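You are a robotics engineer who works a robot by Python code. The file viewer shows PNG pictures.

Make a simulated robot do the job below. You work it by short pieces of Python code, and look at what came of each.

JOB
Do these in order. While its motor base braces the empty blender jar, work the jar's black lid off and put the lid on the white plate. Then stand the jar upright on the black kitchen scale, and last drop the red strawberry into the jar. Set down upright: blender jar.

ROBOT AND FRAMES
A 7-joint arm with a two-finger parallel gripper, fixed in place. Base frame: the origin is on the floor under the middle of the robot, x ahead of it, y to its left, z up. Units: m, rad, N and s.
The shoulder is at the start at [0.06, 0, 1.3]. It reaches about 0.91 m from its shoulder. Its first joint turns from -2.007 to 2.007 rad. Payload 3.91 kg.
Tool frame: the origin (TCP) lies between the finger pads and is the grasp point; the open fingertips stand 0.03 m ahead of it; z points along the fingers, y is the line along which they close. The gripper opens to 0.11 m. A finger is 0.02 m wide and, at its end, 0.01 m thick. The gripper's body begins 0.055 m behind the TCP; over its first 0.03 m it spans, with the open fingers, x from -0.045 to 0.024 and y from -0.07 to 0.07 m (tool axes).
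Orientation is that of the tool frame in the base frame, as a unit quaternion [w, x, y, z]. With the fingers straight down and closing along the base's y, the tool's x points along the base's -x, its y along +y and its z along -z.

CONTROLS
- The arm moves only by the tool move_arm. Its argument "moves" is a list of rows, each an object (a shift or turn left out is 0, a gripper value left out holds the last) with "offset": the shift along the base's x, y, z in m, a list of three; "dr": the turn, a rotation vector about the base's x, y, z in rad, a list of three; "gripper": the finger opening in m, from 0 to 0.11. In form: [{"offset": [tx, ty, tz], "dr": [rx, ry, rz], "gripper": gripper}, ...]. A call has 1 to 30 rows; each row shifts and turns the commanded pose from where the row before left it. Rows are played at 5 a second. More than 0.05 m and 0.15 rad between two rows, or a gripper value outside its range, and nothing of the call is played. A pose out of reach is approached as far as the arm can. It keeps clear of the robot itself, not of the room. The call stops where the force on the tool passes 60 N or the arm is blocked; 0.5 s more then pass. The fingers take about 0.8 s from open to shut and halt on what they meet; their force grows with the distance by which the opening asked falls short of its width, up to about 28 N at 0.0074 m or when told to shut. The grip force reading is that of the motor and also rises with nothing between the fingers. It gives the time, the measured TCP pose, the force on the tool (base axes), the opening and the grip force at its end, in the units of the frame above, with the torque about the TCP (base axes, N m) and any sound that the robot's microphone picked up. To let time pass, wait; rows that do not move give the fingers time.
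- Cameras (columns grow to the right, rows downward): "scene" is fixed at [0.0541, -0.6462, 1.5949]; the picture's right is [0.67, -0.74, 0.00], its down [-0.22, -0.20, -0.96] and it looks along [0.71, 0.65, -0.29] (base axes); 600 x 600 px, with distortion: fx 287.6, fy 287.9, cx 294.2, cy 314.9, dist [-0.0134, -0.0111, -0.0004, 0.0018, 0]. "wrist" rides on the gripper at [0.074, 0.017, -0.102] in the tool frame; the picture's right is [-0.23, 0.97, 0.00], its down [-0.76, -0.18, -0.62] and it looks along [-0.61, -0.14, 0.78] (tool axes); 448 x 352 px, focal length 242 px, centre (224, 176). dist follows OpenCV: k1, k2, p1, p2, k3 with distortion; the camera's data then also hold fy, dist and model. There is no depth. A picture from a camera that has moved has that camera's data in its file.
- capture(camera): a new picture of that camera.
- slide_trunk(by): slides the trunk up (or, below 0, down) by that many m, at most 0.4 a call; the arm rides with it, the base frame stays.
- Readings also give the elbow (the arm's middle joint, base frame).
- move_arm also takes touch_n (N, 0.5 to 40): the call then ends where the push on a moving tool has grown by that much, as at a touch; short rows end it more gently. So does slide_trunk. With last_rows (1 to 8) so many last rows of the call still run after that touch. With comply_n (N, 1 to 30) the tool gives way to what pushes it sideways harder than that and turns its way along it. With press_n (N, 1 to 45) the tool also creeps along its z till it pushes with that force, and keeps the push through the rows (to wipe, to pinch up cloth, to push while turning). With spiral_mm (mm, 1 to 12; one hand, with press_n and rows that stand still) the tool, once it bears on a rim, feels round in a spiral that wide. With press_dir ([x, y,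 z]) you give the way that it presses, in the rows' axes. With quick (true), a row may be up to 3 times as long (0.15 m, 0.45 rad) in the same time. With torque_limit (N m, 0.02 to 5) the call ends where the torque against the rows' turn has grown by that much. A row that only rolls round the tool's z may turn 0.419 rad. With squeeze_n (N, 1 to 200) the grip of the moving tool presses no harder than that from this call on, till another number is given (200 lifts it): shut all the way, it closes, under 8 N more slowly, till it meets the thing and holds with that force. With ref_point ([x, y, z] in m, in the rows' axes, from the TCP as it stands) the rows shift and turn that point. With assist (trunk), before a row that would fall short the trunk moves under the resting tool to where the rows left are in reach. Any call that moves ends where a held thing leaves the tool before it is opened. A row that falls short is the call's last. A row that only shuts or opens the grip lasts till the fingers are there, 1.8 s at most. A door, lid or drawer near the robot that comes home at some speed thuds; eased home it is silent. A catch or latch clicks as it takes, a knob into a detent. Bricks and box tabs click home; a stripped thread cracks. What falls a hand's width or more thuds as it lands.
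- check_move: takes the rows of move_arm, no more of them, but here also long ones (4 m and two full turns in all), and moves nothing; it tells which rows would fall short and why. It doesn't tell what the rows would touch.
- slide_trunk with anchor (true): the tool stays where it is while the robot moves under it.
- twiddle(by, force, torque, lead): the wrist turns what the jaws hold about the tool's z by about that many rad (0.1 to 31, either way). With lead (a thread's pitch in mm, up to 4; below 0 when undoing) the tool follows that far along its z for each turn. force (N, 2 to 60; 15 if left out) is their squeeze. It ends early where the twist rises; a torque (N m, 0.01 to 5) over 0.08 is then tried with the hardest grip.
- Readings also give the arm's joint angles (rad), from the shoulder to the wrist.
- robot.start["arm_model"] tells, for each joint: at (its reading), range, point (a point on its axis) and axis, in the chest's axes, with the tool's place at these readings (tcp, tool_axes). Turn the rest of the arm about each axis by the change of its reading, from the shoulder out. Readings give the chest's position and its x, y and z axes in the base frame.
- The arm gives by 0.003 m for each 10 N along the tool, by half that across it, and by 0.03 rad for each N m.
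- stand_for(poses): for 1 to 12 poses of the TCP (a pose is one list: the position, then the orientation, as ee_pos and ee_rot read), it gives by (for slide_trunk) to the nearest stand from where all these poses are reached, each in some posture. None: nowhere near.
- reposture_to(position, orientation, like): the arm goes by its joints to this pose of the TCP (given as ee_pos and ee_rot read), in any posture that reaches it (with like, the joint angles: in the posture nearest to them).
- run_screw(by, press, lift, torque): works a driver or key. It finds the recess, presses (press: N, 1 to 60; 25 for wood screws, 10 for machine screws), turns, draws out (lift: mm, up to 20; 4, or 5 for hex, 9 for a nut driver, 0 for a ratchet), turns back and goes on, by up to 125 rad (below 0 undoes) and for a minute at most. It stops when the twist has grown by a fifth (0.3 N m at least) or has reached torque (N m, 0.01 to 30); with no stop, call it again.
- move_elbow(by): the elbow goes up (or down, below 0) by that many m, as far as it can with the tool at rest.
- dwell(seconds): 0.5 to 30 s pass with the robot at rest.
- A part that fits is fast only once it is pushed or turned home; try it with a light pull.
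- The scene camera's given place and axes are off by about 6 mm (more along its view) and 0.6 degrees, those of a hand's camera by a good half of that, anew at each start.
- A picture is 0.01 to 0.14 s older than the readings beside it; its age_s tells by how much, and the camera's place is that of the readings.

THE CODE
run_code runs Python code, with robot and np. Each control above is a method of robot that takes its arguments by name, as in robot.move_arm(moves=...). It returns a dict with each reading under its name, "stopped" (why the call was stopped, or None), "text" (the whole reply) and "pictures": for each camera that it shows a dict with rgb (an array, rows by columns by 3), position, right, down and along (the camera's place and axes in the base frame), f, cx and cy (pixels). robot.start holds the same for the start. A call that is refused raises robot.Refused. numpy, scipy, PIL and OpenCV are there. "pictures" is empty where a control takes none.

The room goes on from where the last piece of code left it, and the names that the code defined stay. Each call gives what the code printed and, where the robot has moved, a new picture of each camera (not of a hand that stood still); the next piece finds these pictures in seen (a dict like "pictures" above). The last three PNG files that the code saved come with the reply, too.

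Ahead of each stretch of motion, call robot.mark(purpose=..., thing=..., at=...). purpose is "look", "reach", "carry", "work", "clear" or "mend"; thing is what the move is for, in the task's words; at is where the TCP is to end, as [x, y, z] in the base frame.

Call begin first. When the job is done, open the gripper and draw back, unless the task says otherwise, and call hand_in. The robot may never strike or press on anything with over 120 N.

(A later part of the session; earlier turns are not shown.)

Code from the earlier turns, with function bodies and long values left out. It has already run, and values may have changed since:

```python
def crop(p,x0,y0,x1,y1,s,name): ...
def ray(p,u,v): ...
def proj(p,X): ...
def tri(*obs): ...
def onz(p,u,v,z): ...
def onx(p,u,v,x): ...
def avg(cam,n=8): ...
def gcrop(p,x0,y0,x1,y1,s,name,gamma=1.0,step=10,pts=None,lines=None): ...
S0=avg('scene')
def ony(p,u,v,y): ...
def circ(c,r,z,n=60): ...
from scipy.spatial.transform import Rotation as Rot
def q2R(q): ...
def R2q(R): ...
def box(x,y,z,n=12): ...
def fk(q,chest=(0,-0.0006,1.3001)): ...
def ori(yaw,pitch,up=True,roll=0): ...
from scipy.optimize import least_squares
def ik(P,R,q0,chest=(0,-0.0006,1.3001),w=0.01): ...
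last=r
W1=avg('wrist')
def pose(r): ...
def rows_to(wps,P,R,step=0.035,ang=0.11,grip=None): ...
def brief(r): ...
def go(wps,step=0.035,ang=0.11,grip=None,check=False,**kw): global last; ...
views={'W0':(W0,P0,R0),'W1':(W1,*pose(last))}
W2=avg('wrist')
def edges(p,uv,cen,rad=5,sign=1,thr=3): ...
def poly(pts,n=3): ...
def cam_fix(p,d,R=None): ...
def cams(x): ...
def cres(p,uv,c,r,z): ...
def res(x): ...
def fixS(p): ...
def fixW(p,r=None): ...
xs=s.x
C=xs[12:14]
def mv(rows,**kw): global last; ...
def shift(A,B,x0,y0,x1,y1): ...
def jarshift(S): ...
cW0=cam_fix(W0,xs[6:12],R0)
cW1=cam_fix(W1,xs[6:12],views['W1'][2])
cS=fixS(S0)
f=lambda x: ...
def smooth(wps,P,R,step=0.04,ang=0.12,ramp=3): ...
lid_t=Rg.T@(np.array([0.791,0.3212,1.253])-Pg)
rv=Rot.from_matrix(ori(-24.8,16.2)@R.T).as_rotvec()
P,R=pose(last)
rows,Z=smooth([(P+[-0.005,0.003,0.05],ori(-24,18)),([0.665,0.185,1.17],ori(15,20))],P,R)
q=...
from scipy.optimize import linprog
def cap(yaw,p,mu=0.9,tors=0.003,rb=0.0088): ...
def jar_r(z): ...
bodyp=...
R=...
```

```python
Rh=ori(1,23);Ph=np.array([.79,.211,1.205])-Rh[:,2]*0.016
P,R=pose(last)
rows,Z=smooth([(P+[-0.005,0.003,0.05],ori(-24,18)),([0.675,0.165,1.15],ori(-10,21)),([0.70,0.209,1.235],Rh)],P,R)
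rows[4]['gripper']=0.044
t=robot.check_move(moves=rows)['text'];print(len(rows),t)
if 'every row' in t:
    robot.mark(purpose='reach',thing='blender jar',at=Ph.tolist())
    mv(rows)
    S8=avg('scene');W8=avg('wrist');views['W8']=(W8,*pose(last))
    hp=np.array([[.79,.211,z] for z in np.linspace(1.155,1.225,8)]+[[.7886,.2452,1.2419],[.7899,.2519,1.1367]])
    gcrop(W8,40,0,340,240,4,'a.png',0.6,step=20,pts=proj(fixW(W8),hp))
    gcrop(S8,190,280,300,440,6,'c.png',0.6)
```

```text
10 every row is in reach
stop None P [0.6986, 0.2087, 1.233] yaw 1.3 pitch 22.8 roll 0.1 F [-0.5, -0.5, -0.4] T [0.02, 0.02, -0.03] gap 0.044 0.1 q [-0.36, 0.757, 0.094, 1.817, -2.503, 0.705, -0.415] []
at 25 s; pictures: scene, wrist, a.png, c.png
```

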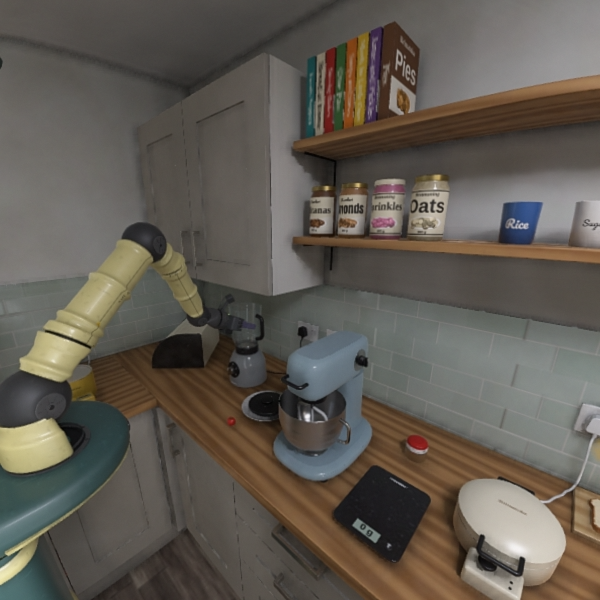

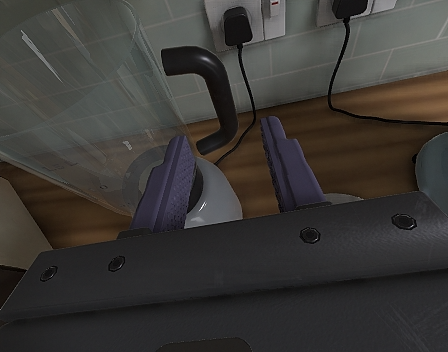

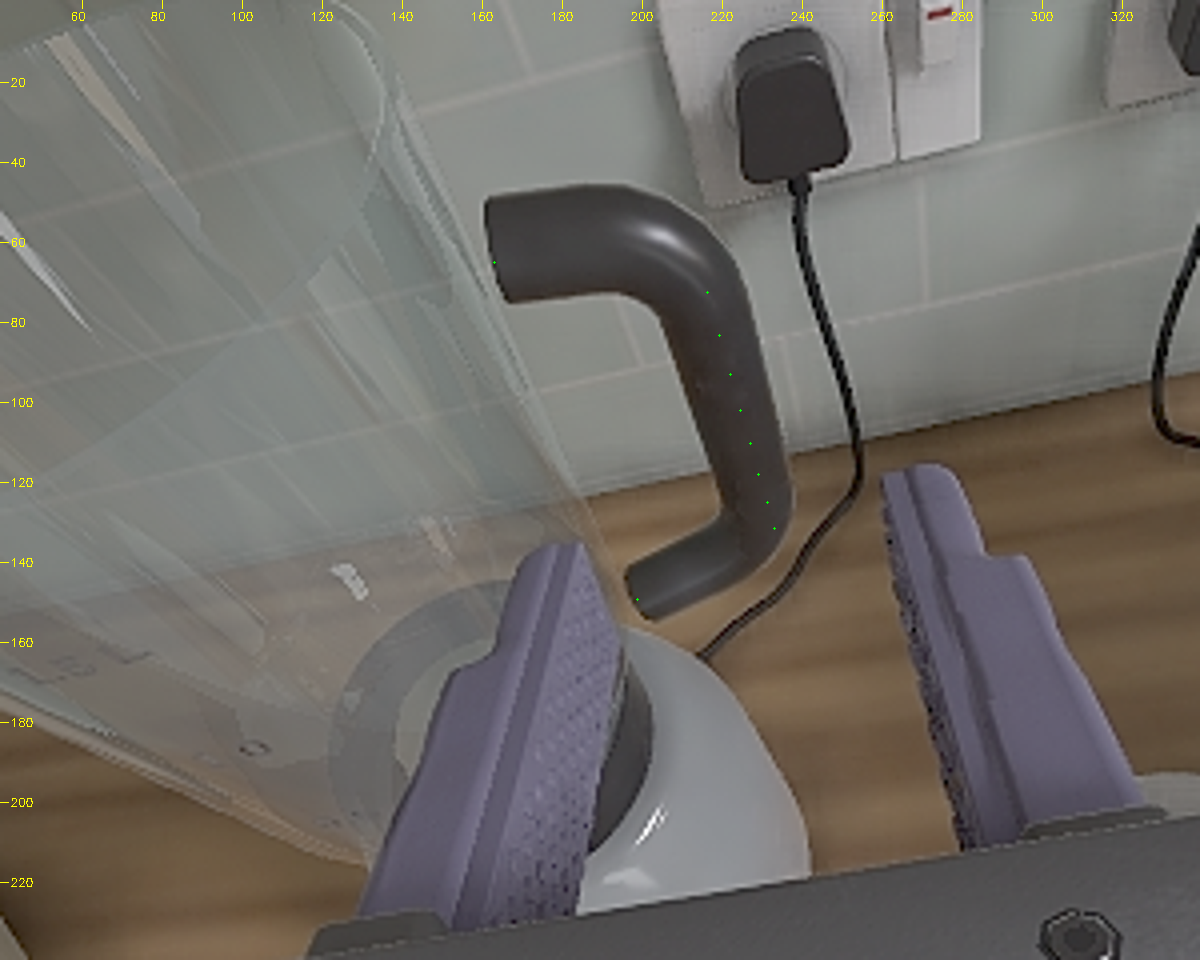

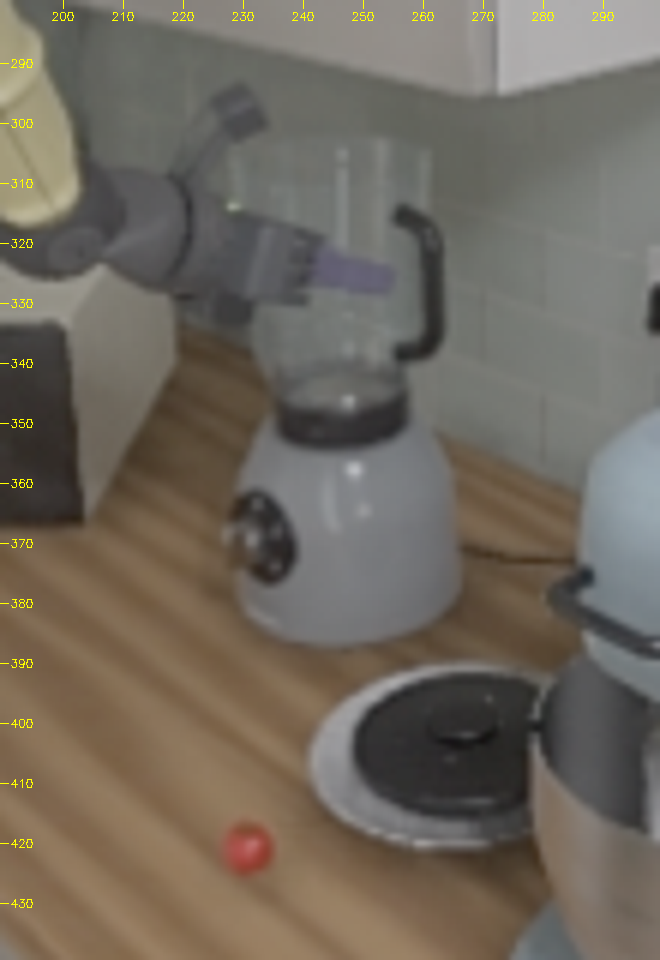

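```python
c8=fixW(W8)
print(tri((cS,255.8,315),(cW1,236,97.3),(c8,163,62)),tri((cS,255.8,338.3),(cW1,242.7,144),(c8,198.5,147.5)))
for uv in [(204.5,80),(226,72),(211.5,99),(231.5,95),(219.5,122),(237,119),(185,72.5),(185,45.5),(162,75),(183,118),(215,72)]:
    print(uv,onx(c8,*uv,0.790))
for uv in [(254,106),(265,106),(257.5,129),(267.5,127)]: print(uv,onx(cW1,*uv,0.790))
```

```text
(array([0.7889, 0.2449, 1.2424]), [0.0005, 0.0007, 0.0012]) (array([0.7906, 0.2522, 1.1366]), [0.0013, 0.0005, 0.0015])
(204.5, 80) [0.79   0.2211 1.221 ]
(226, 72) [0.79   0.2038 1.2235]
(211.5, 99) [0.79   0.2208 1.2013]
(231.5, 95) [0.79   0.2039 1.2009]
(219.5, 122) [0.79   0.2207 1.1722]
(237, 119) [0.79   0.2042 1.1715]
(185, 72.5) [0.79   0.233  1.2311]
(185, 45.5) [0.79   0.2259 1.2505]
(162, 75) [0.79   0.2499 1.2335]
(183, 118) [0.79   0.2511 1.1868]
(215, 72) [0.79   0.2117 1.2257]
(254, 106) [0.79   0.2215 1.2173]
(265, 106) [0.79   0.2051 1.2125]
(257.5, 129) [0.79   0.2216 1.1667]
(267.5, 127) [0.79   0.2046 1.1664]
at 25 s; pictures: none, as the robot has not moved
```

```python
Rh=ori(0.5,23);Ph=np.array([.79,.2125,1.203])-Rh[:,2]*0.015
P,R=pose(last)
rows,Z=smooth([(Ph,Rh)],P,R,step=0.025,ramp=2)
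mv(rows);print(Ph)
W9=avg('wrist');S9=avg('scene');jarshift(S9)
gcrop(W9,0,40,340,260,4,'a.png',0.6,step=20)
```

```text
stop None P [0.7774, 0.212, 1.2107] yaw 0.7 pitch 23.1 roll 0.3 F [0.8, -0.5, -0.7] T [0.02, -0.01, 0.01] gap 0.044 0.0 q [-0.353, 0.934, 0.04, 1.487, -2.428, 0.546, -0.525] []
[0.7762 0.2124 1.2089]
handle (array([-0.13,  0.52]), 0.844) collar (array([-0.01,  0.01]), 0.999) dial (array([-0.  ,  0.03]), 0.995)
at 26 s; pictures: scene, wrist, a.png
```

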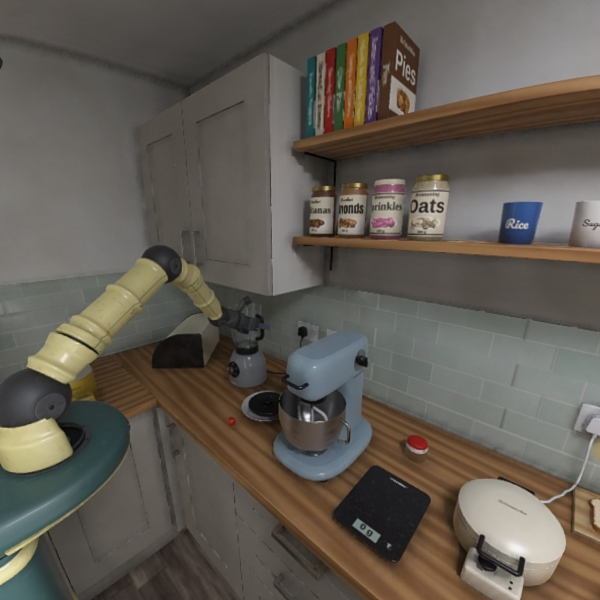

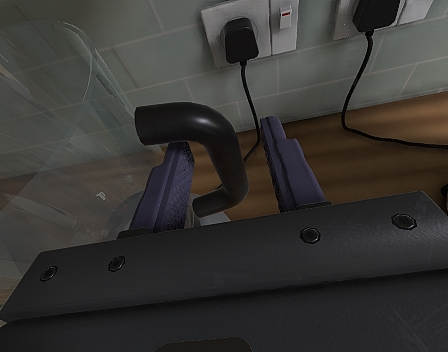

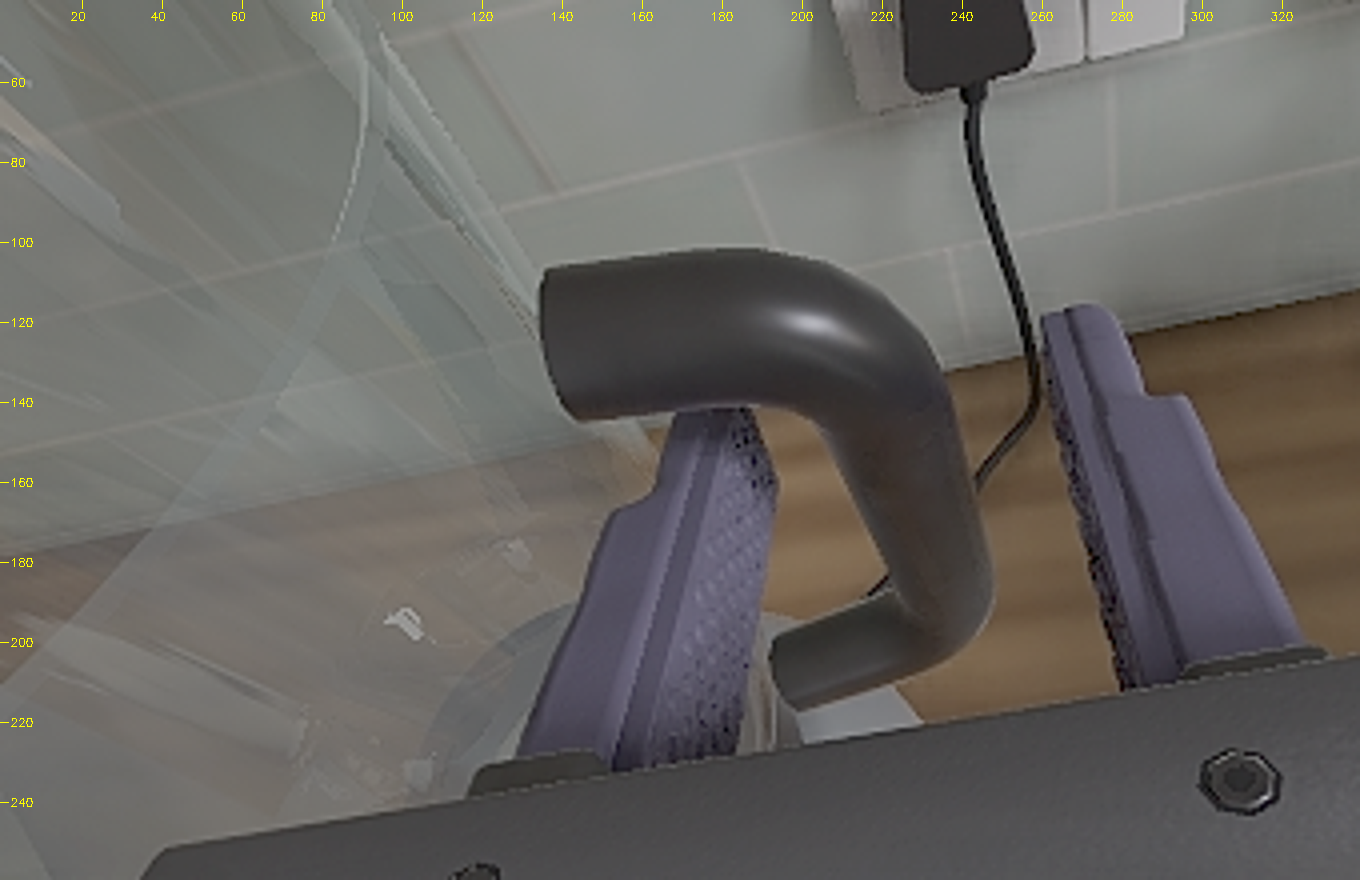

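```python
mv([{'gripper':0.0},{},{}])
Pj,Rj=pose(last);W10=avg('wrist');S10=avg('scene')
robot.mark(purpose='carry',thing='blender jar',at=[0.525,-0.48,1.07])
mv([{'offset':[0,0,0.003]}]*3+[{},{}],touch_n=18)
W11=avg('wrist');S11=avg('scene');jarshift(S11)
gcrop(W10,0,40,340,260,3,'a.png',0.6,step=20)
gcrop(W11,0,40,340,260,3,'b.png',0.6,step=20)
gcrop(S11,210,285,280,395,9,'c.png',0.6)
```

```text
stop None P [0.7756, 0.2122, 1.2113] yaw 0.3 pitch 23.3 roll -0.1 F [0.1, -0.1, 1.5] T [0.22, 0.09, -0.03] gap 0.0177 27.9 q [-0.36, 0.932, 0.035, 1.484, -2.405, 0.543, -0.531] []
stop None P [0.7782, 0.2115, 1.2161] yaw 0.1 pitch 23.3 roll 0.9 F [0.0, 0.4, -6.9] T [-0.59, 0.1, 0.03] gap 0.0177 28.2 q [-0.368, 0.922, 0.021, 1.485, -2.391, 0.534, -0.555] []
handle (array([ 0.28, -0.43]), 0.889) collar (array([ 0.76, -0.09]), 0.97) dial (array([ 0.01, -0.03]), 0.996)
at 29 s; pictures: scene, wrist, a.png, b.png, c.png
```

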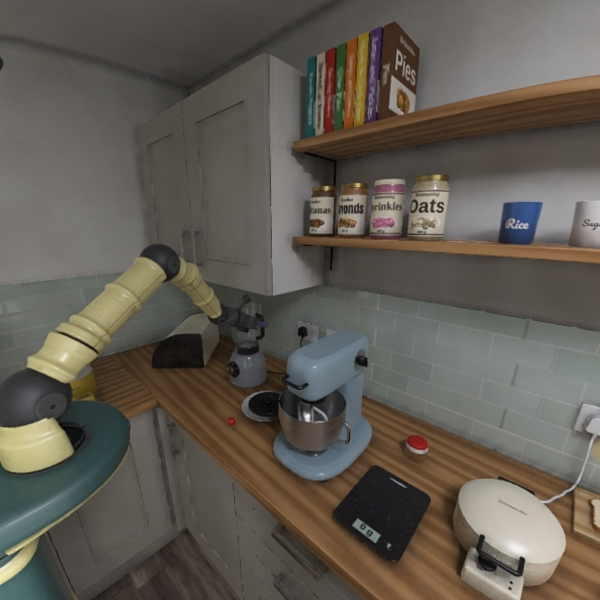

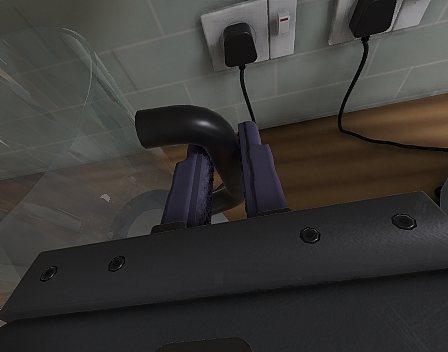

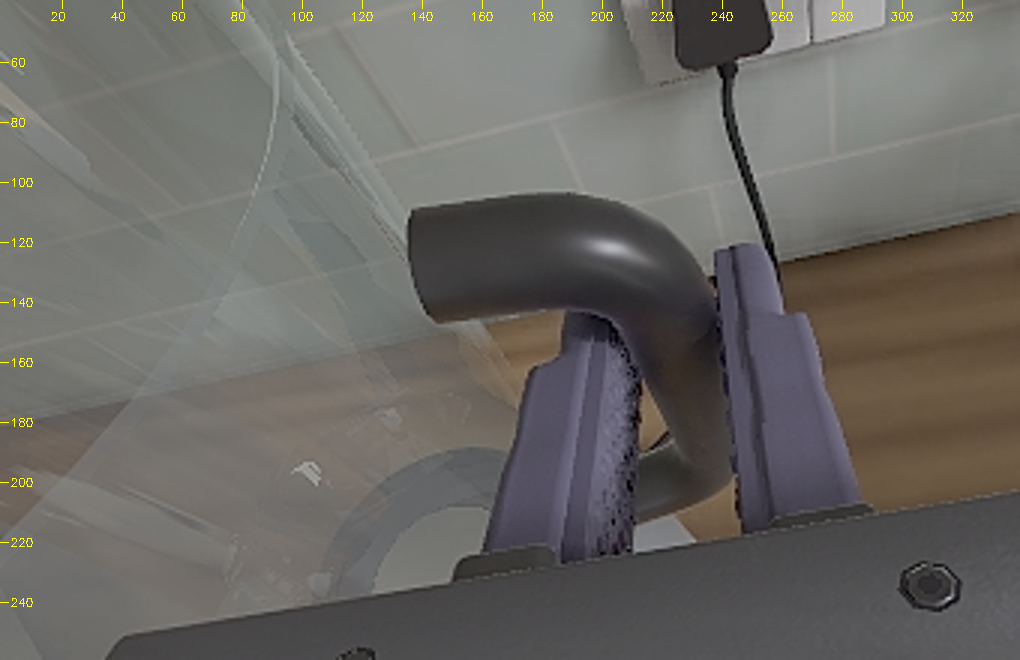

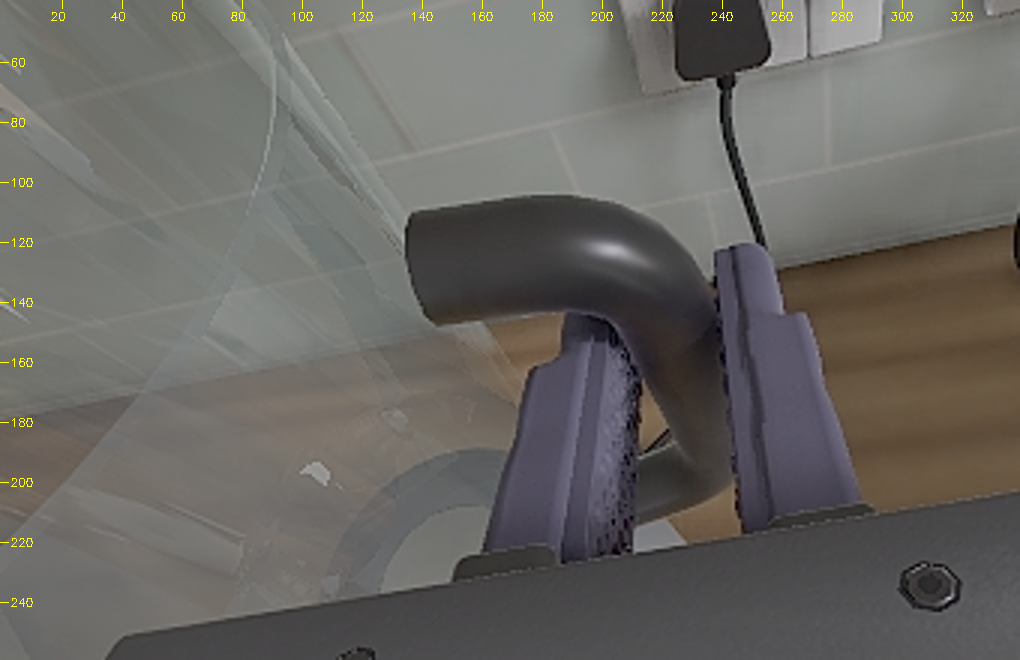

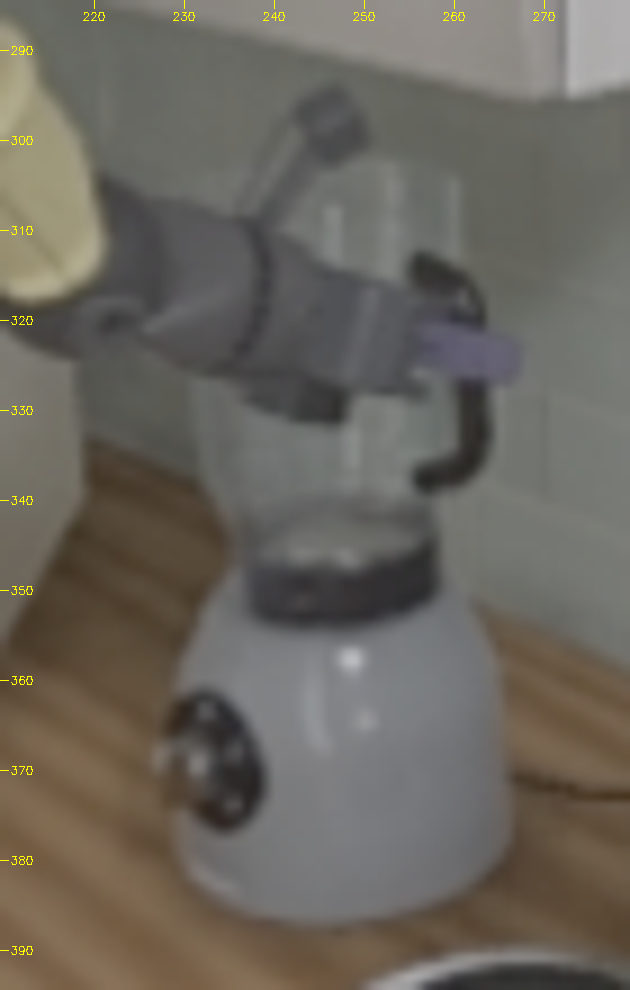

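```python
mv([{'offset':[-0.0005,0.0002,0.005],'dr':[0.007,0,0]}]*3+[{'offset':[0,0,0.005]}]*4+[{},{}],touch_n=8)
W12=avg('wrist');S12=avg('scene');jarshift(S12)
print('slip',shift(W10,W11,130,100,170,150),shift(W10,W12,130,100,170,150),shift(W10,W12,105,185,160,228))
gcrop(W12,0,40,340,260,3,'b.png',0.6,step=20)
gcrop(S12,210,275,280,395,8,'c.png',0.6)
```

```text
stop None P [0.7768, 0.2127, 1.2518] yaw 0.6 pitch 23.4 roll -0.0 F [0.4, -0.4, -7.9] T [-0.67, 0.13, -0.01] gap 0.0202 27.5 q [-0.38, 0.859, -0.002, 1.484, -2.327, 0.473, -0.602] []
handle (array([-0.3 , -6.78]), 0.889) collar (array([ 0.71, -4.52]), 0.74) dial (array([-0.  , -0.02]), 0.998)
slip (array([-0.44,  0.86]), 0.986) (array([5.34, 0.01]), 0.881) (array([-12.62,   9.75]), 0.272)
at 31 s; pictures: scene, wrist, b.png, c.png
```

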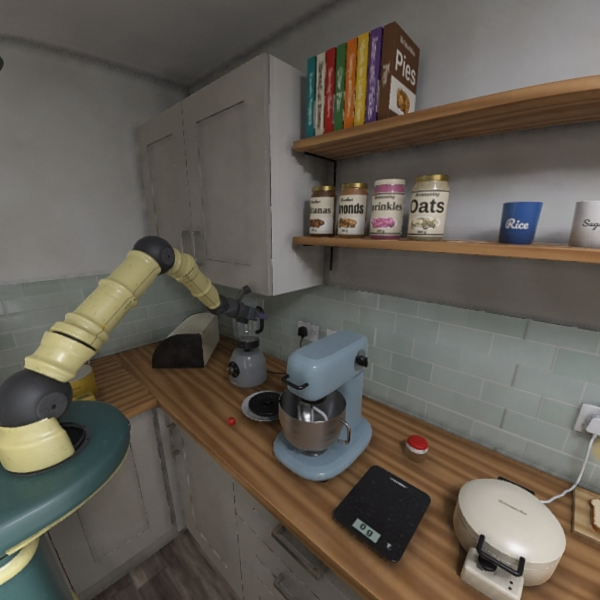

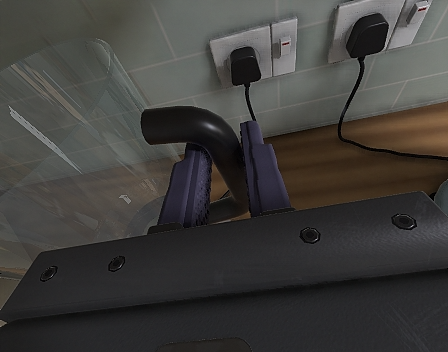

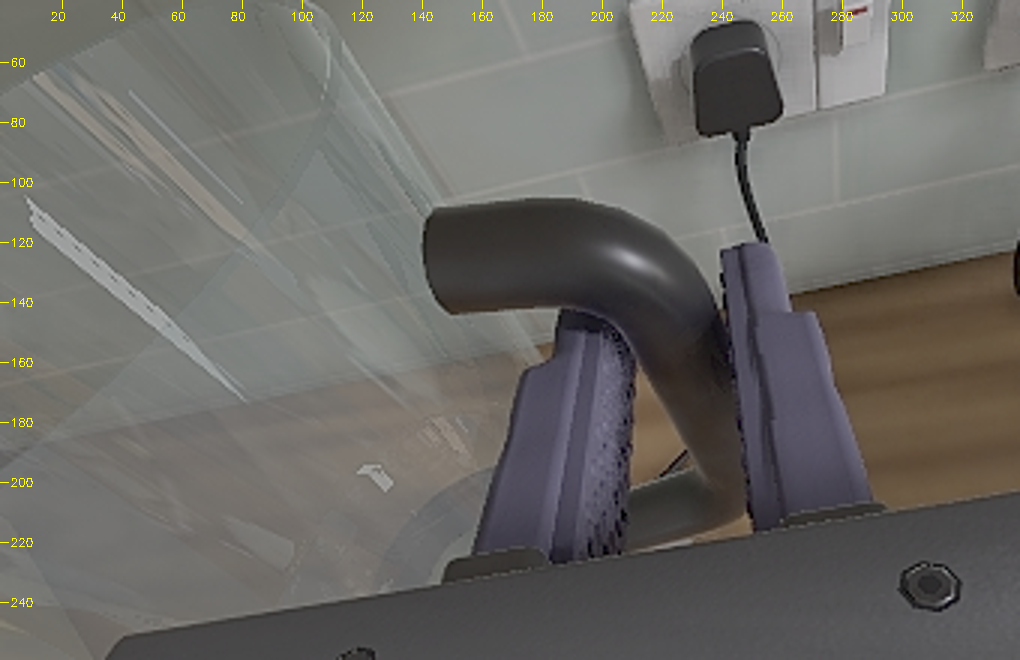

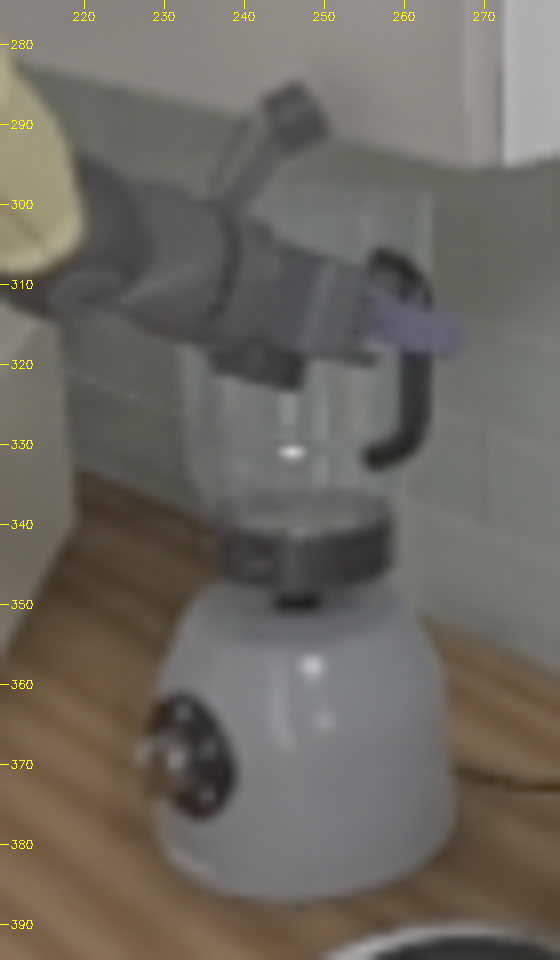

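```python
Wa=seen['wrist']
last=robot.dwell(seconds=1.0);brief(last);print(last['clock'])
W13=avg('wrist',3);S13=avg('scene',3)
print('slip',shift(W12,Wa,135,100,175,150),shift(W12,W13,135,100,175,150))
gcrop(W13,60,30,300,240,5,'b.png',0.6,step=20)
gcrop(W10,60,30,300,240,5,'a.png',0.6,step=20)
```

```text
stop None P [0.7763, 0.2127, 1.2521] yaw 0.6 pitch 23.4 roll -0.0 F [0.6, -0.4, -7.4] T [-0.63, 0.13, 0.0] gap 0.0202 27.6 q [-0.38, 0.859, -0.002, 1.485, -2.327, 0.473, -0.602] []
31.7
slip (array([ 0., -0.]), 1.0) (array([-0.13,  0.19]), 0.995)
at 32 s; pictures: scene, wrist, b.png, a.png
```

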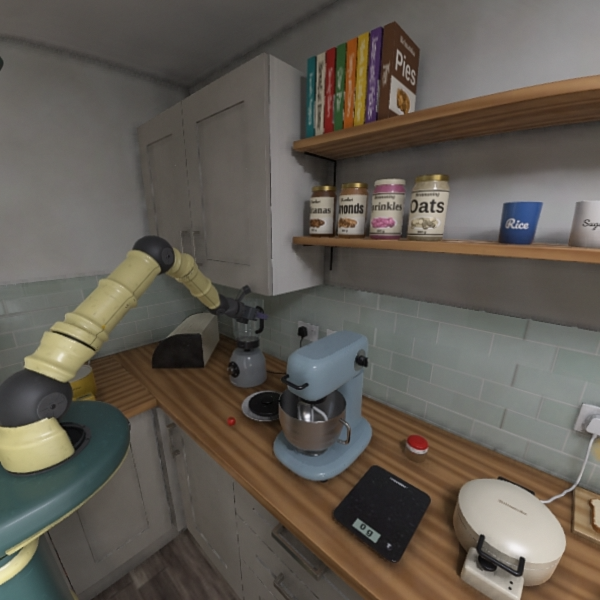

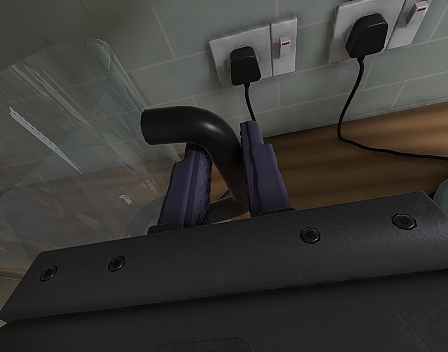

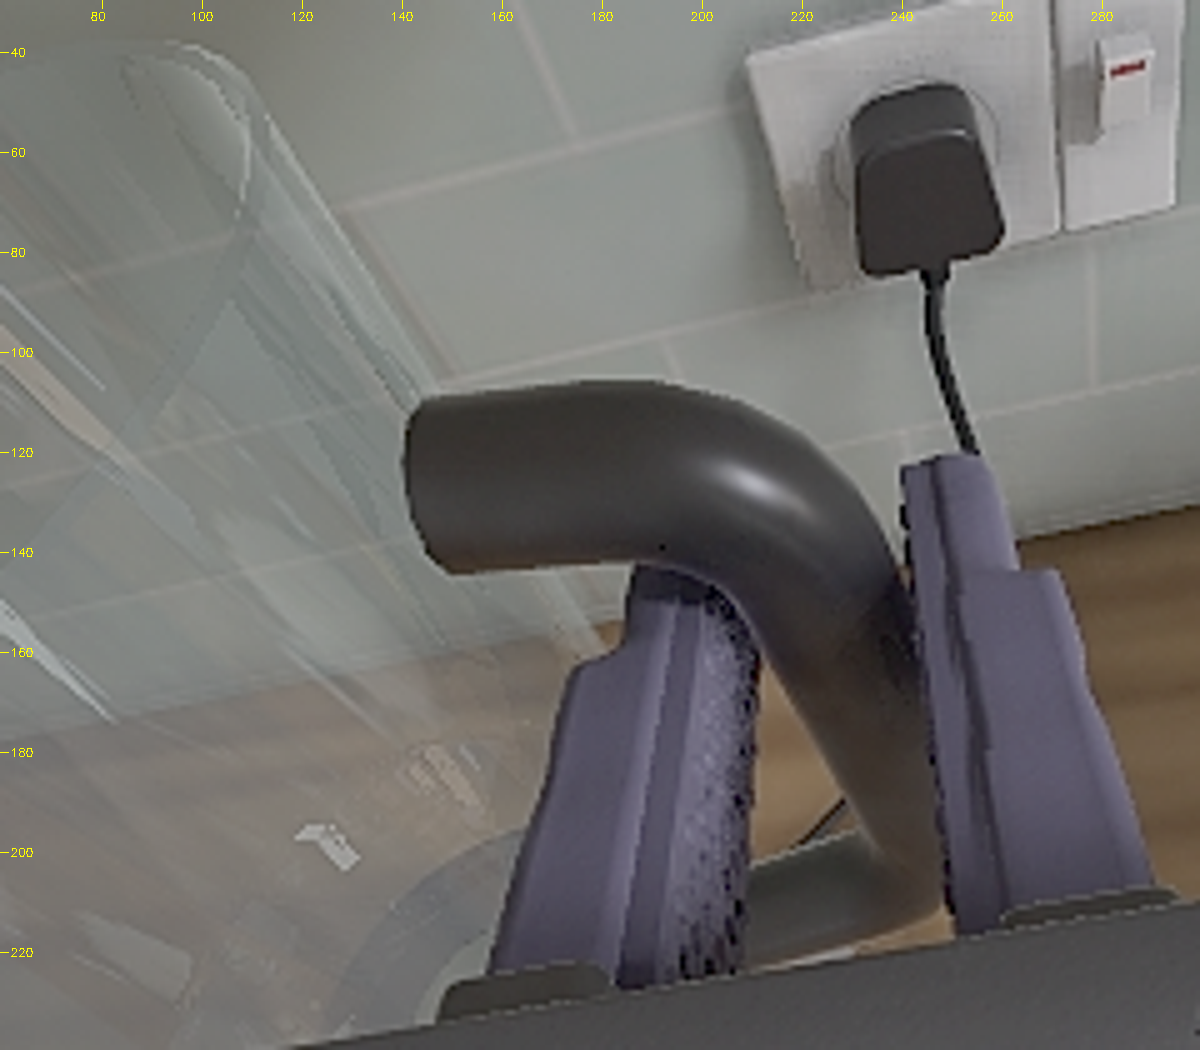

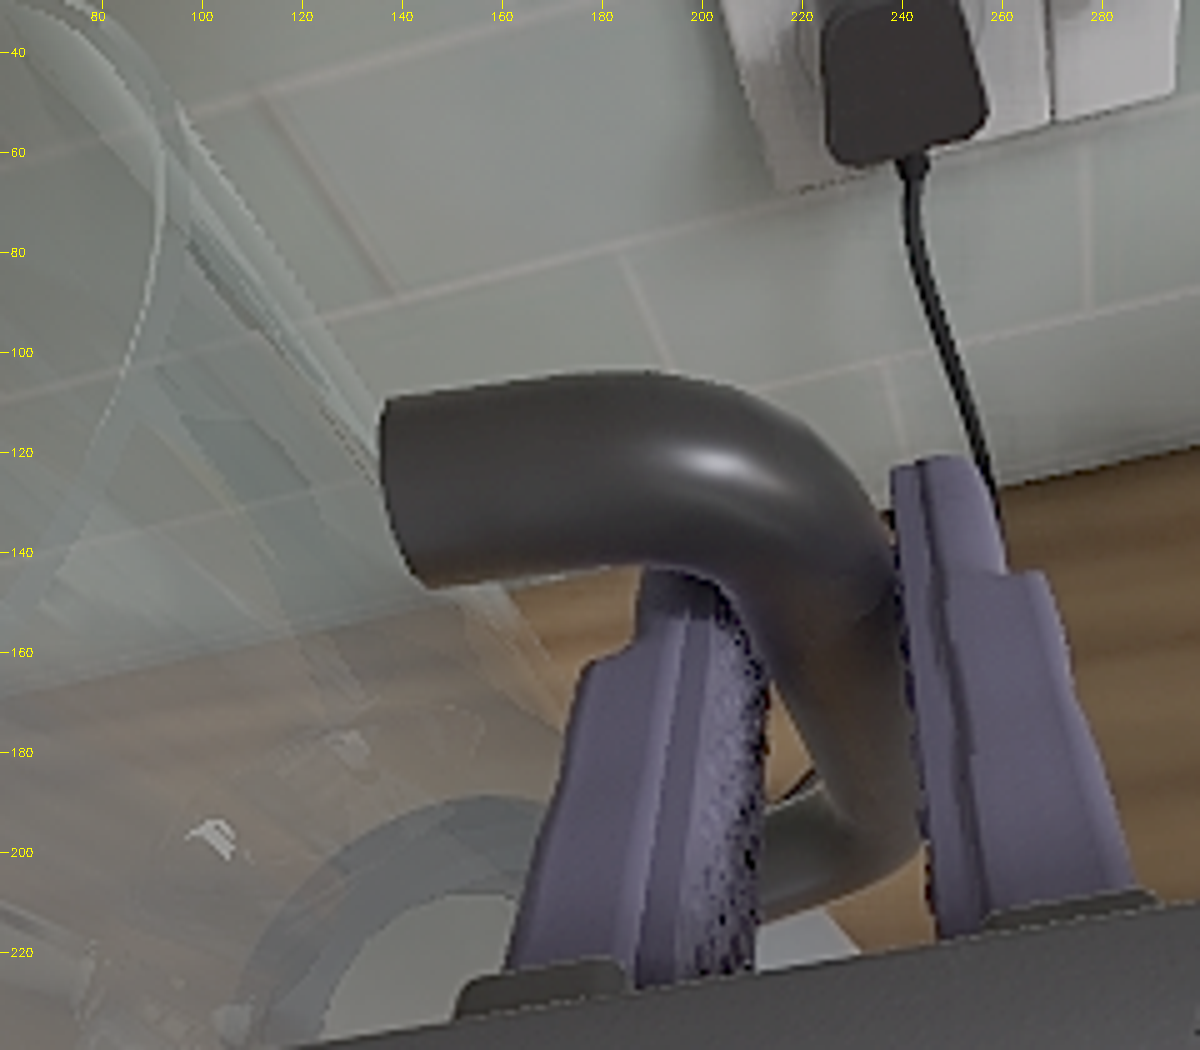

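```python
G0=np.array([.79,.2125,1.205])
segs={'top':([.7895,.245,1.2424],[0,-1,0.]),'bar':([.79,.2125,1.2],[0,0,1.]),'bot':([.79,.252,1.1366],[0,-1,0.])}
cv5=lambda L:np.array([(60+x/5-.5,30+y/5-.5) for x,y in L])
pk10={'top':cv5([(400,398),(540,378),(440,588),(600,570)]),'bar':cv5([(775,680),(820,780)]),'bot':cv5([(775,805),(810,790),(775,920),(850,897)]),'col':cv5([(250,985),(290,880),(380,815),(480,795),(540,802)])}
pk13={'top':cv5([(440,397),(560,383),(470,573),(600,563)]),'bar':cv5([(770,670),(850,815)]),'bot':cv5([(760,867),(840,838),(760,963),(860,942)]),'col':cv5([(330,1005),(380,910),(450,855),(520,830)])}
def cam_in_jar(c,Rw,tw):   # jar point X (start coords) -> world Rw@(X-G0)+tw
    q=dict(c);q['position']=Rw.T@(c['position']-tw)+G0
    for k in('right','down','along'):q[k]=Rw.T@c[k]
    return q
# collar size from the seated views
cW2=cam_fix(W2,xs[6:12],views['W2'][2]);c10=cam_fix(W10,xs[6:12],Rj)
eb1=edges(W1,poly([(200,191.5),(206,194),(214,195),(224,192.5),(233,186),(238.5,177)]),np.array([214.,172]),2.5)
ebS=edges(S0,poly([(237,352.3),(242,354),(248,354),(254,352.5),(257,350.5)],2),np.array([246.5,343]),2)
sb=least_squares(lambda x:np.r_[cres(cW1,eb1,C,*x),cres(cS,ebS,C,*x)],[.05,1.068],x_scale=.01);print('collar bottom',sb.x,sb.fun.std())
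st=least_squares(lambda x:np.r_[cres(c10,pk10['col'],C,*x),cres(cW2,np.array([(217.5,190),(224,174),(250,162),(274,170)]),C,*x)],[.05,1.088],x_scale=.01);print('collar top',st.x,st.fun.std())
def jres(Rw,tw,cw,pk,cs=None,spk=None):
    c=cam_in_jar(cw,Rw,tw);r=[]
    for k,(a,u) in segs.items():
        for uv in pk.get(k,[]):
            o,d=ray(c,*uv);n=np.cross(d,u);n/=np.linalg.norm(n);r.append((abs(n@(np.array(a)-o))-.0085)/.0006)
    r=list(r)+list(cres(c,pk['col'],C,*st.x)/1.)
    if cs is not None:
        c=cam_in_jar(cs,Rw,tw)
        for X,uv in spk['pts']: r+=list((proj(c,X)[0]-uv)/.5)
        r+=list(cres(c,spk['col'],C,*sb.x)/.4)
    return np.array(r)
print(jres(np.eye(3),G0,c10,pk10))
eS13=edges(S12,poly([(237.5,346),(242,348),(248,348),(254,347),(258,344.5)],2),np.array([247.5,337]),1.5)
P,R=pose(last)
f=lambda x:jres(Rot.from_rotvec(x[3:]).as_matrix(),x[:3],fixW(W13),pk13,cS,{'pts':[(segs['top'][0],(256.3,307)),(segs['bot'][0],(255.3,331.8))],'col':np.array([(237.5,346.3),(241,347.9),(252,347.8),(256,346.3),(258.5,343.5)])})
sj=least_squares(f,np.r_[G0+[0,0,.04],-.1,0.05,0],x_scale=.01,loss='soft_l1');print(sj.x[:3],np.degrees(sj.x[3:]),sj.fun.std())
Rw=Rot.from_rotvec(sj.x[3:]).as_matrix();tw=sj.x[:3]
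JR=R.T@Rw;Jt=R.T@(tw-P);print('grip in tool',Jt,'axis',Rw[:,2])
jarpts=np.vstack([circ(C,*sb.x,24),circ(C,.061,1.125,24),circ(C,.0715,1.264,24)])
Wp=(jarpts-G0)@Rw.T+tw;print(Wp.min(0),Wp.max(0))
gcrop(S12,210,275,280,395,8,'c.png',0.6,pts=proj(cS,Wp))
print('mixer top',[ony(cS,*uv,-0.18) for uv in [(305,355),(352,333)]],'bowl handle',tri((cS,348.5,429),(cW0,212.5,149)),'bowl',[onz(cW0,*uv,1.115) for uv in [(221.5,142),(255,114),(286,142)]],[onz(cS,*uv,1.115) for uv in [(279,400),(315,422),(345,403)]])
print('scale',[onz(cW0,*uv,0.926) for uv in [(146,105),(190,93),(208,147),(167,156)]],[onz(cS,*uv,0.926) for uv in [(396,565),(331,514),(374,463),(432,497)]])
```

```text
collar bottom [0.0524 1.0616] 0.191253802396838
collar top [0.0521 1.0885] 1.3953493619531432
[-1.8836 -3.6423  1.199   3.4936 -1.6501 -0.6428  6.5269  8.8692 -4.0746 -6.8843 -3.1128  2.0277  1.6678  0.2875  0.1026]
[0.7918 0.2123 1.2409] [-4.0103  3.8934 -1.402 ] 1.304767434233008
grip in tool [-0.0041  0.0005  0.0186] axis [0.0687 0.069  0.9952]
[0.7279 0.2535 1.0854] [0.8705 0.3961 1.2988]
mixer top [array([ 0.6055, -0.18  ,  1.2589]), array([ 0.8444, -0.18  ,  1.2563])] bowl handle (array([ 0.6416, -0.3102,  1.0692]), [0.0025, 0.0025]) bowl [array([ 0.5997, -0.2707,  1.115 ]), array([ 0.5354, -0.1609,  1.115 ]), array([ 0.6439, -0.0847,  1.115 ])] [array([ 0.5584, -0.1236,  1.115 ]), array([ 0.5525, -0.2612,  1.115 ]), array([ 0.6753, -0.2718,  1.115 ])]
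scale [array([ 0.5032, -0.5175,  0.926 ]), array([ 0.4985, -0.3559,  0.926 ]), array([ 0.7166, -0.3537,  0.926 ]), array([ 0.7191, -0.525 ,  0.926 ])] [array([ 0.4997, -0.5239,  0.926 ]), array([ 0.502 , -0.3568,  0.926 ]), array([ 0.7187, -0.3566,  0.926 ]), array([ 0.7161, -0.5234,  0.926 ])]
at 32 s; pictures: c.png
```

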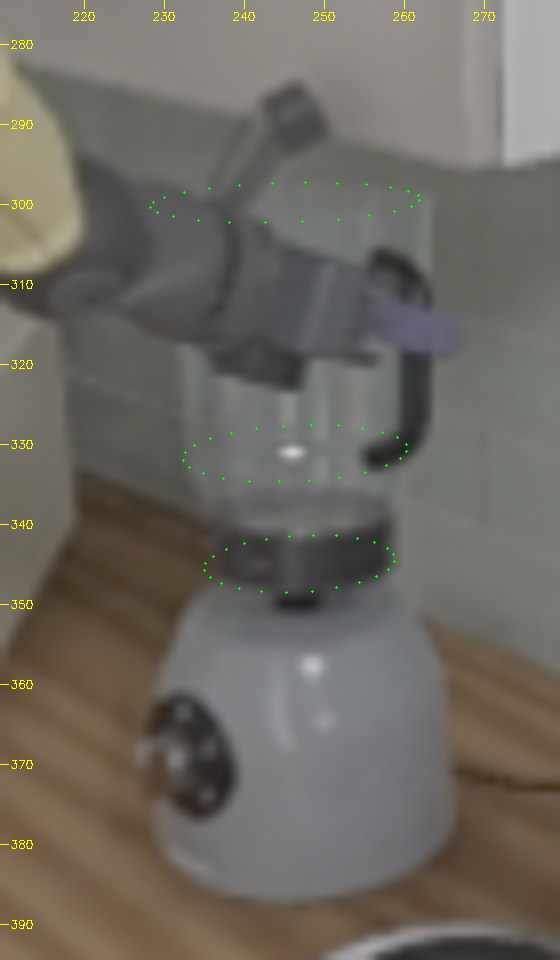

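```python
def orj(yaw,p=23.4,roll=0):
    return Rot.from_euler('z',yaw,degrees=True).as_matrix()@Rot.from_euler('x',-roll,degrees=True).as_matrix()@ori(0,p)
def jar_world(P,R): return ((jarpts-G0)@JR.T+Jt)@R.T+P
def dbox(X,lo,hi): return np.linalg.norm(np.maximum(0,np.maximum(np.array(lo)-X,X-np.array(hi))),axis=1).min()
def audit(Z,R,q,jar=True):
    for z in Z:
        Rz=Rot.from_rotvec(z[3:]).as_matrix()@R;q,e=ik(z[:3],Rz,q);H=z[:3]+bodyp@Rz.T
        X=np.vstack([jar_world(z[:3],Rz),H]) if jar else H
        w=fk(q)[2][5:6]
        print(z[:3].round(3),q.round(2),'%.3f cup %.3f mixer %.3f bowl %.3f base %.3f wrist %.3f low %.3f'%(e,dbox(X,(.73,.10,1.357),(1.1,1.1,2.1)),dbox(X,(.535,-.245,1.1),(.88,-.115,1.27)),dbox(X,(.52,-.32,.9),(.75,-.07,1.125)),dbox(X,(.73,.26,.9),(.85,.38,1.072)),min(dbox(w,(.535,-.245,1.1),(.88,-.115,1.27)),dbox(w,(.52,-.29,.9),(.75,-.07,1.125))),X[:,2].min()))
    return q
P,R=pose(last)
rowsA,ZA=smooth([([0.745,0.208,1.283],orj(-1,21.5,6)),([0.59,0.14,1.31],orj(-14,20,12)),([0.52,0.01,1.48],orj(-32,20,12))],P,R,step=0.028,ang=0.04,ramp=4)
q=audit(ZA,R,np.array(last['joint angles']))
rowsB,ZB=smooth([([0.50,-0.15,1.52],orj(-48,20,12)),([0.515,-0.40,1.50],orj(-62,20,12)),([0.535,-0.475,1.33],orj(-65,20,12)),([0.545,-0.475,1.14],orj(-65,20,10))],ZA[-1,:3],orj(-32,20,12),step=0.033,ang=0.05,ramp=4)
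print();q=audit(ZB,orj(-32,20,12),q)
print(len(rowsA),len(rowsB),robot.check_move(moves=rowsA)['text'])
allw=[(z[:3],Rot.from_rotvec(z[3:]).as_matrix()@R) for z in ZA[2::2]]+[(z[:3],Rot.from_rotvec(z[3:]).as_matrix()@orj(-32,20,12)) for z in ZB[2::2]]+[([0.52,-0.48,1.07],orj(-65,23,0))]
print(robot.check_move(moves=rows_to(allw,P,R,1,1))['text'])
```

```text
[0.776 0.213 1.252] [-0.38  0.86 -0.    1.48 -2.33  0.47 -0.6 ] 0.000 cup 0.009 mixer 0.265 bowl 0.254 base 0.013 wrist 0.332 low 1.085
[0.775 0.213 1.255] [-0.39  0.86 -0.01  1.49 -2.32  0.48 -0.61] 0.000 cup 0.011 mixer 0.265 bowl 0.256 base 0.015 wrist 0.333 low 1.087
[0.771 0.212 1.261] [-0.4   0.84 -0.02  1.5  -2.31  0.48 -0.63] 0.000 cup 0.015 mixer 0.265 bowl 0.259 base 0.018 wrist 0.335 low 1.090
[0.764 0.211 1.269] [-0.42  0.82 -0.04  1.53 -2.29  0.5  -0.66] 0.000 cup 0.023 mixer 0.264 bowl 0.263 base 0.023 wrist 0.339 low 1.095
[0.752 0.209 1.279] [-0.45  0.78 -0.06  1.58 -2.26  0.53 -0.69] 0.000 cup 0.036 mixer 0.263 bowl 0.269 base 0.029 wrist 0.344 low 1.101
[0.73  0.205 1.288] [-0.48  0.74 -0.08  1.65 -2.23  0.58 -0.71] 0.000 cup 0.029 mixer 0.261 bowl 0.273 base 0.033 wrist 0.347 low 1.105
[0.704 0.196 1.292] [-0.51  0.68 -0.09  1.75 -2.2   0.63 -0.71] 0.000 cup 0.026 mixer 0.255 bowl 0.271 base 0.035 wrist 0.348 low 1.107
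[0.678 0.187 1.295] [-0.54  0.64 -0.09  1.85 -2.18  0.69 -0.71] 0.000 cup 0.026 mixer 0.248 bowl 0.268 base 0.036 wrist 0.349 low 1.107
[0.653 0.176 1.298] [-0.56  0.59 -0.1   1.93 -2.15  0.75 -0.7 ] 0.000 cup 0.028 mixer 0.241 bowl 0.260 base 0.040 wrist 0.351 low 1.108
[0.628 0.164 1.301] [-0.59  0.55 -0.1   2.02 -2.12  0.8  -0.69] 0.000 cup 0.030 mixer 0.232 bowl 0.245 base 0.052 wrist 0.354 low 1.110
[0.605 0.152 1.305] [-0.61  0.51 -0.11  2.09 -2.09  0.85 -0.69] 0.000 cup 0.034 mixer 0.224 bowl 0.229 base 0.071 wrist 0.356 low 1.113
[0.588 0.138 1.311] [-0.62  0.47 -0.11  2.14 -2.05  0.88 -0.69] 0.000 cup 0.037 mixer 0.215 bowl 0.214 base 0.091 wrist 0.358 low 1.119
[0.574 0.124 1.322] [-0.62  0.43 -0.12  2.18 -2.01  0.9  -0.71] 0.000 cup 0.038 mixer 0.209 bowl 0.200 base 0.111 wrist 0.359 low 1.130
[0.561 0.109 1.337] [-0.63  0.37 -0.13  2.21 -1.96  0.91 -0.75] 0.000 cup 0.040 mixer 0.206 bowl 0.187 base 0.134 wrist 0.362 low 1.145
[0.549 0.093 1.356] [-0.63  0.31 -0.14  2.23 -1.9   0.91 -0.8 ] 0.000 cup 0.048 mixer 0.206 bowl 0.176 base 0.161 wrist 0.366 low 1.164
[0.54  0.077 1.377] [-0.63  0.25 -0.15  2.24 -1.84  0.91 -0.88] 0.000 cup 0.053 mixer 0.191 bowl 0.170 base 0.187 wrist 0.371 low 1.185
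[0.532 0.062 1.399] [-0.62  0.19 -0.16  2.23 -1.77  0.91 -0.97] 0.000 cup 0.057 mixer 0.174 bowl 0.169 base 0.212 wrist 0.377 low 1.207
[0.526 0.047 1.421] [-0.61  0.13 -0.17  2.22 -1.71  0.92 -1.06] 0.000 cup 0.060 mixer 0.157 bowl 0.172 base 0.239 wrist 0.384 low 1.229
[0.522 0.032 1.445] [-0.6   0.08 -0.18  2.19 -1.65  0.92 -1.16] 0.000 cup 0.061 mixer 0.141 bowl 0.181 base 0.265 wrist 0.392 low 1.253
[0.521 0.021 1.462] [-0.59  0.05 -0.19  2.16 -1.6   0.92 -1.24] 0.000 cup 0.060 mixer 0.132 bowl 0.189 base 0.284 wrist 0.398 low 1.270
[0.52  0.014 1.474] [-0.59  0.04 -0.19  2.14 -1.57  0.93 -1.29] 0.000 cup 0.059 mixer 0.127 bowl 0.196 base 0.296 wrist 0.403 low 1.282
[0.52 0.01 1.48] [-0.58  0.03 -0.2   2.12 -1.55  0.93 -1.32] 0.000 cup 0.059 mixer 0.125 bowl 0.199 base 0.303 wrist 0.405 low 1.288

[0.52 0.01 1.48] [-0.58  0.03 -0.2   2.12 -1.55  0.93 -1.32] 0.000 cup 0.059 mixer 0.125 bowl 0.199 base 0.303 wrist 0.405 low 1.288
[0.519 0.004 1.482] [-0.58  0.02 -0.2   2.12 -1.55  0.93 -1.33] 0.000 cup 0.060 mixer 0.119 bowl 0.199 base 0.308 wrist 0.404 low 1.290
[ 0.516 -0.008  1.487] [-0.57  0.01 -0.21  2.12 -1.54  0.94 -1.34] 0.000 cup 0.062 mixer 0.109 bowl 0.198 base 0.320 wrist 0.403 low 1.295
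[ 0.513 -0.026  1.494] [-0.55 -0.01 -0.23  2.11 -1.52  0.94 -1.37] 0.000 cup 0.068 mixer 0.095 bowl 0.198 base 0.338 wrist 0.401 low 1.302
[ 0.508 -0.052  1.503] [-0.52 -0.03 -0.26  2.1  -1.51  0.94 -1.41] 0.000 cup 0.082 mixer 0.080 bowl 0.198 base 0.363 wrist 0.397 low 1.311
[ 0.504 -0.08   1.511] [-0.49 -0.04 -0.29  2.09 -1.5   0.93 -1.44] 0.000 cup 0.101 mixer 0.071 bowl 0.199 base 0.389 wrist 0.392 low 1.319
[ 0.501 -0.111  1.517] [-0.46 -0.04 -0.33  2.07 -1.5   0.91 -1.47] 0.000 cup 0.125 mixer 0.065 bowl 0.201 base 0.417 wrist 0.384 low 1.325
[ 0.5   -0.144  1.52 ] [-0.41 -0.04 -0.38  2.05 -1.5   0.88 -1.48] 0.000 cup 0.152 mixer 0.060 bowl 0.203 base 0.445 wrist 0.375 low 1.328
[ 0.5   -0.177  1.52 ] [-0.37 -0.02 -0.42  2.04 -1.52  0.83 -1.49] 0.000 cup 0.183 mixer 0.058 bowl 0.203 base 0.471 wrist 0.363 low 1.328
[ 0.501 -0.21   1.519] [-0.32  0.01 -0.47  2.01 -1.53  0.77 -1.49] 0.000 cup 0.213 mixer 0.057 bowl 0.202 base 0.498 wrist 0.353 low 1.327
[ 0.503 -0.243  1.517] [-0.27  0.05 -0.51  1.98 -1.53  0.71 -1.5 ] 0.000 cup 0.245 mixer 0.055 bowl 0.200 base 0.525 wrist 0.345 low 1.325
[ 0.504 -0.275  1.516] [-0.22  0.09 -0.55  1.94 -1.54  0.64 -1.5 ] 0.000 cup 0.278 mixer 0.053 bowl 0.198 base 0.553 wrist 0.339 low 1.323
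[ 0.506 -0.308  1.513] [-0.16  0.14 -0.59  1.89 -1.53  0.58 -1.51] 0.000 cup 0.310 mixer 0.052 bowl 0.196 base 0.581 wrist 0.334 low 1.321
[ 0.509 -0.341  1.51 ] [-0.09  0.2  -0.61  1.84 -1.51  0.51 -1.51] 0.000 cup 0.343 mixer 0.061 bowl 0.193 base 0.609 wrist 0.328 low 1.318
[ 0.512 -0.373  1.505] [-0.03  0.26 -0.63  1.78 -1.49  0.45 -1.53] 0.000 cup 0.377 mixer 0.081 bowl 0.189 base 0.637 wrist 0.321 low 1.313
[ 0.516 -0.405  1.498] [ 0.04  0.33 -0.64  1.72 -1.46  0.39 -1.53] 0.000 cup 0.410 mixer 0.106 bowl 0.185 base 0.663 wrist 0.312 low 1.306
[ 0.52  -0.428  1.475] [ 0.08  0.4  -0.66  1.71 -1.54  0.34 -1.42] 0.000 cup 0.433 mixer 0.122 bowl 0.170 base 0.677 wrist 0.288 low 1.283
[ 0.524 -0.445  1.447] [ 0.12  0.47 -0.65  1.71 -1.69  0.32 -1.23] 0.000 cup 0.449 mixer 0.133 bowl 0.150 base 0.684 wrist 0.260 low 1.255
[ 0.527 -0.457  1.417] [ 0.19  0.52 -0.6   1.72 -1.86  0.34 -1.03] 0.000 cup 0.462 mixer 0.137 bowl 0.131 base 0.687 wrist 0.232 low 1.225
[ 0.53  -0.467  1.386] [ 0.25  0.57 -0.54  1.72 -2.    0.38 -0.88] 0.000 cup 0.472 mixer 0.146 bowl 0.115 base 0.687 wrist 0.203 low 1.194
[ 0.533 -0.473  1.354] [ 0.3   0.62 -0.47  1.73 -2.11  0.43 -0.75] 0.000 cup 0.478 mixer 0.133 bowl 0.103 base 0.685 wrist 0.174 low 1.161
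[ 0.536 -0.475  1.321] [ 0.33  0.68 -0.42  1.75 -2.2   0.49 -0.65] 0.000 cup 0.480 mixer 0.118 bowl 0.095 base 0.679 wrist 0.146 low 1.129
[ 0.538 -0.475  1.288] [ 0.36  0.73 -0.38  1.76 -2.26  0.55 -0.56] 0.000 cup 0.483 mixer 0.108 bowl 0.088 base 0.673 wrist 0.119 low 1.096
[ 0.54  -0.475  1.255] [ 0.38  0.79 -0.34  1.76 -2.31  0.6  -0.49] 0.000 cup 0.488 mixer 0.106 bowl 0.079 base 0.663 wrist 0.097 low 1.064
[ 0.542 -0.475  1.222] [ 0.4   0.85 -0.31  1.76 -2.35  0.65 -0.42] 0.000 cup 0.495 mixer 0.106 bowl 0.079 base 0.654 wrist 0.082 low 1.032
[ 0.543 -0.475  1.189] [ 0.42  0.92 -0.29  1.75 -2.38  0.7  -0.36] 0.000 cup 0.504 mixer 0.106 bowl 0.065 base 0.647 wrist 0.079 low 1.000
[ 0.544 -0.475  1.165] [ 0.43  0.97 -0.27  1.74 -2.4   0.74 -0.32] 0.000 cup 0.511 mixer 0.106 bowl 0.046 base 0.642 wrist 0.079 low 0.976
[ 0.545 -0.475  1.148] [ 0.44  1.   -0.26  1.73 -2.41  0.76 -0.3 ] 0.000 cup 0.516 mixer 0.106 bowl 0.038 base 0.640 wrist 0.079 low 0.960
[ 0.545 -0.475  1.14 ] [ 0.44  1.02 -0.26  1.72 -2.42  0.77 -0.29] 0.000 cup 0.518 mixer 0.106 bowl 0.036 base 0.639 wrist 0.079 low 0.952
21 28 every row is in reach
every row is in reach
at 32 s; pictures: scene, wrist
```

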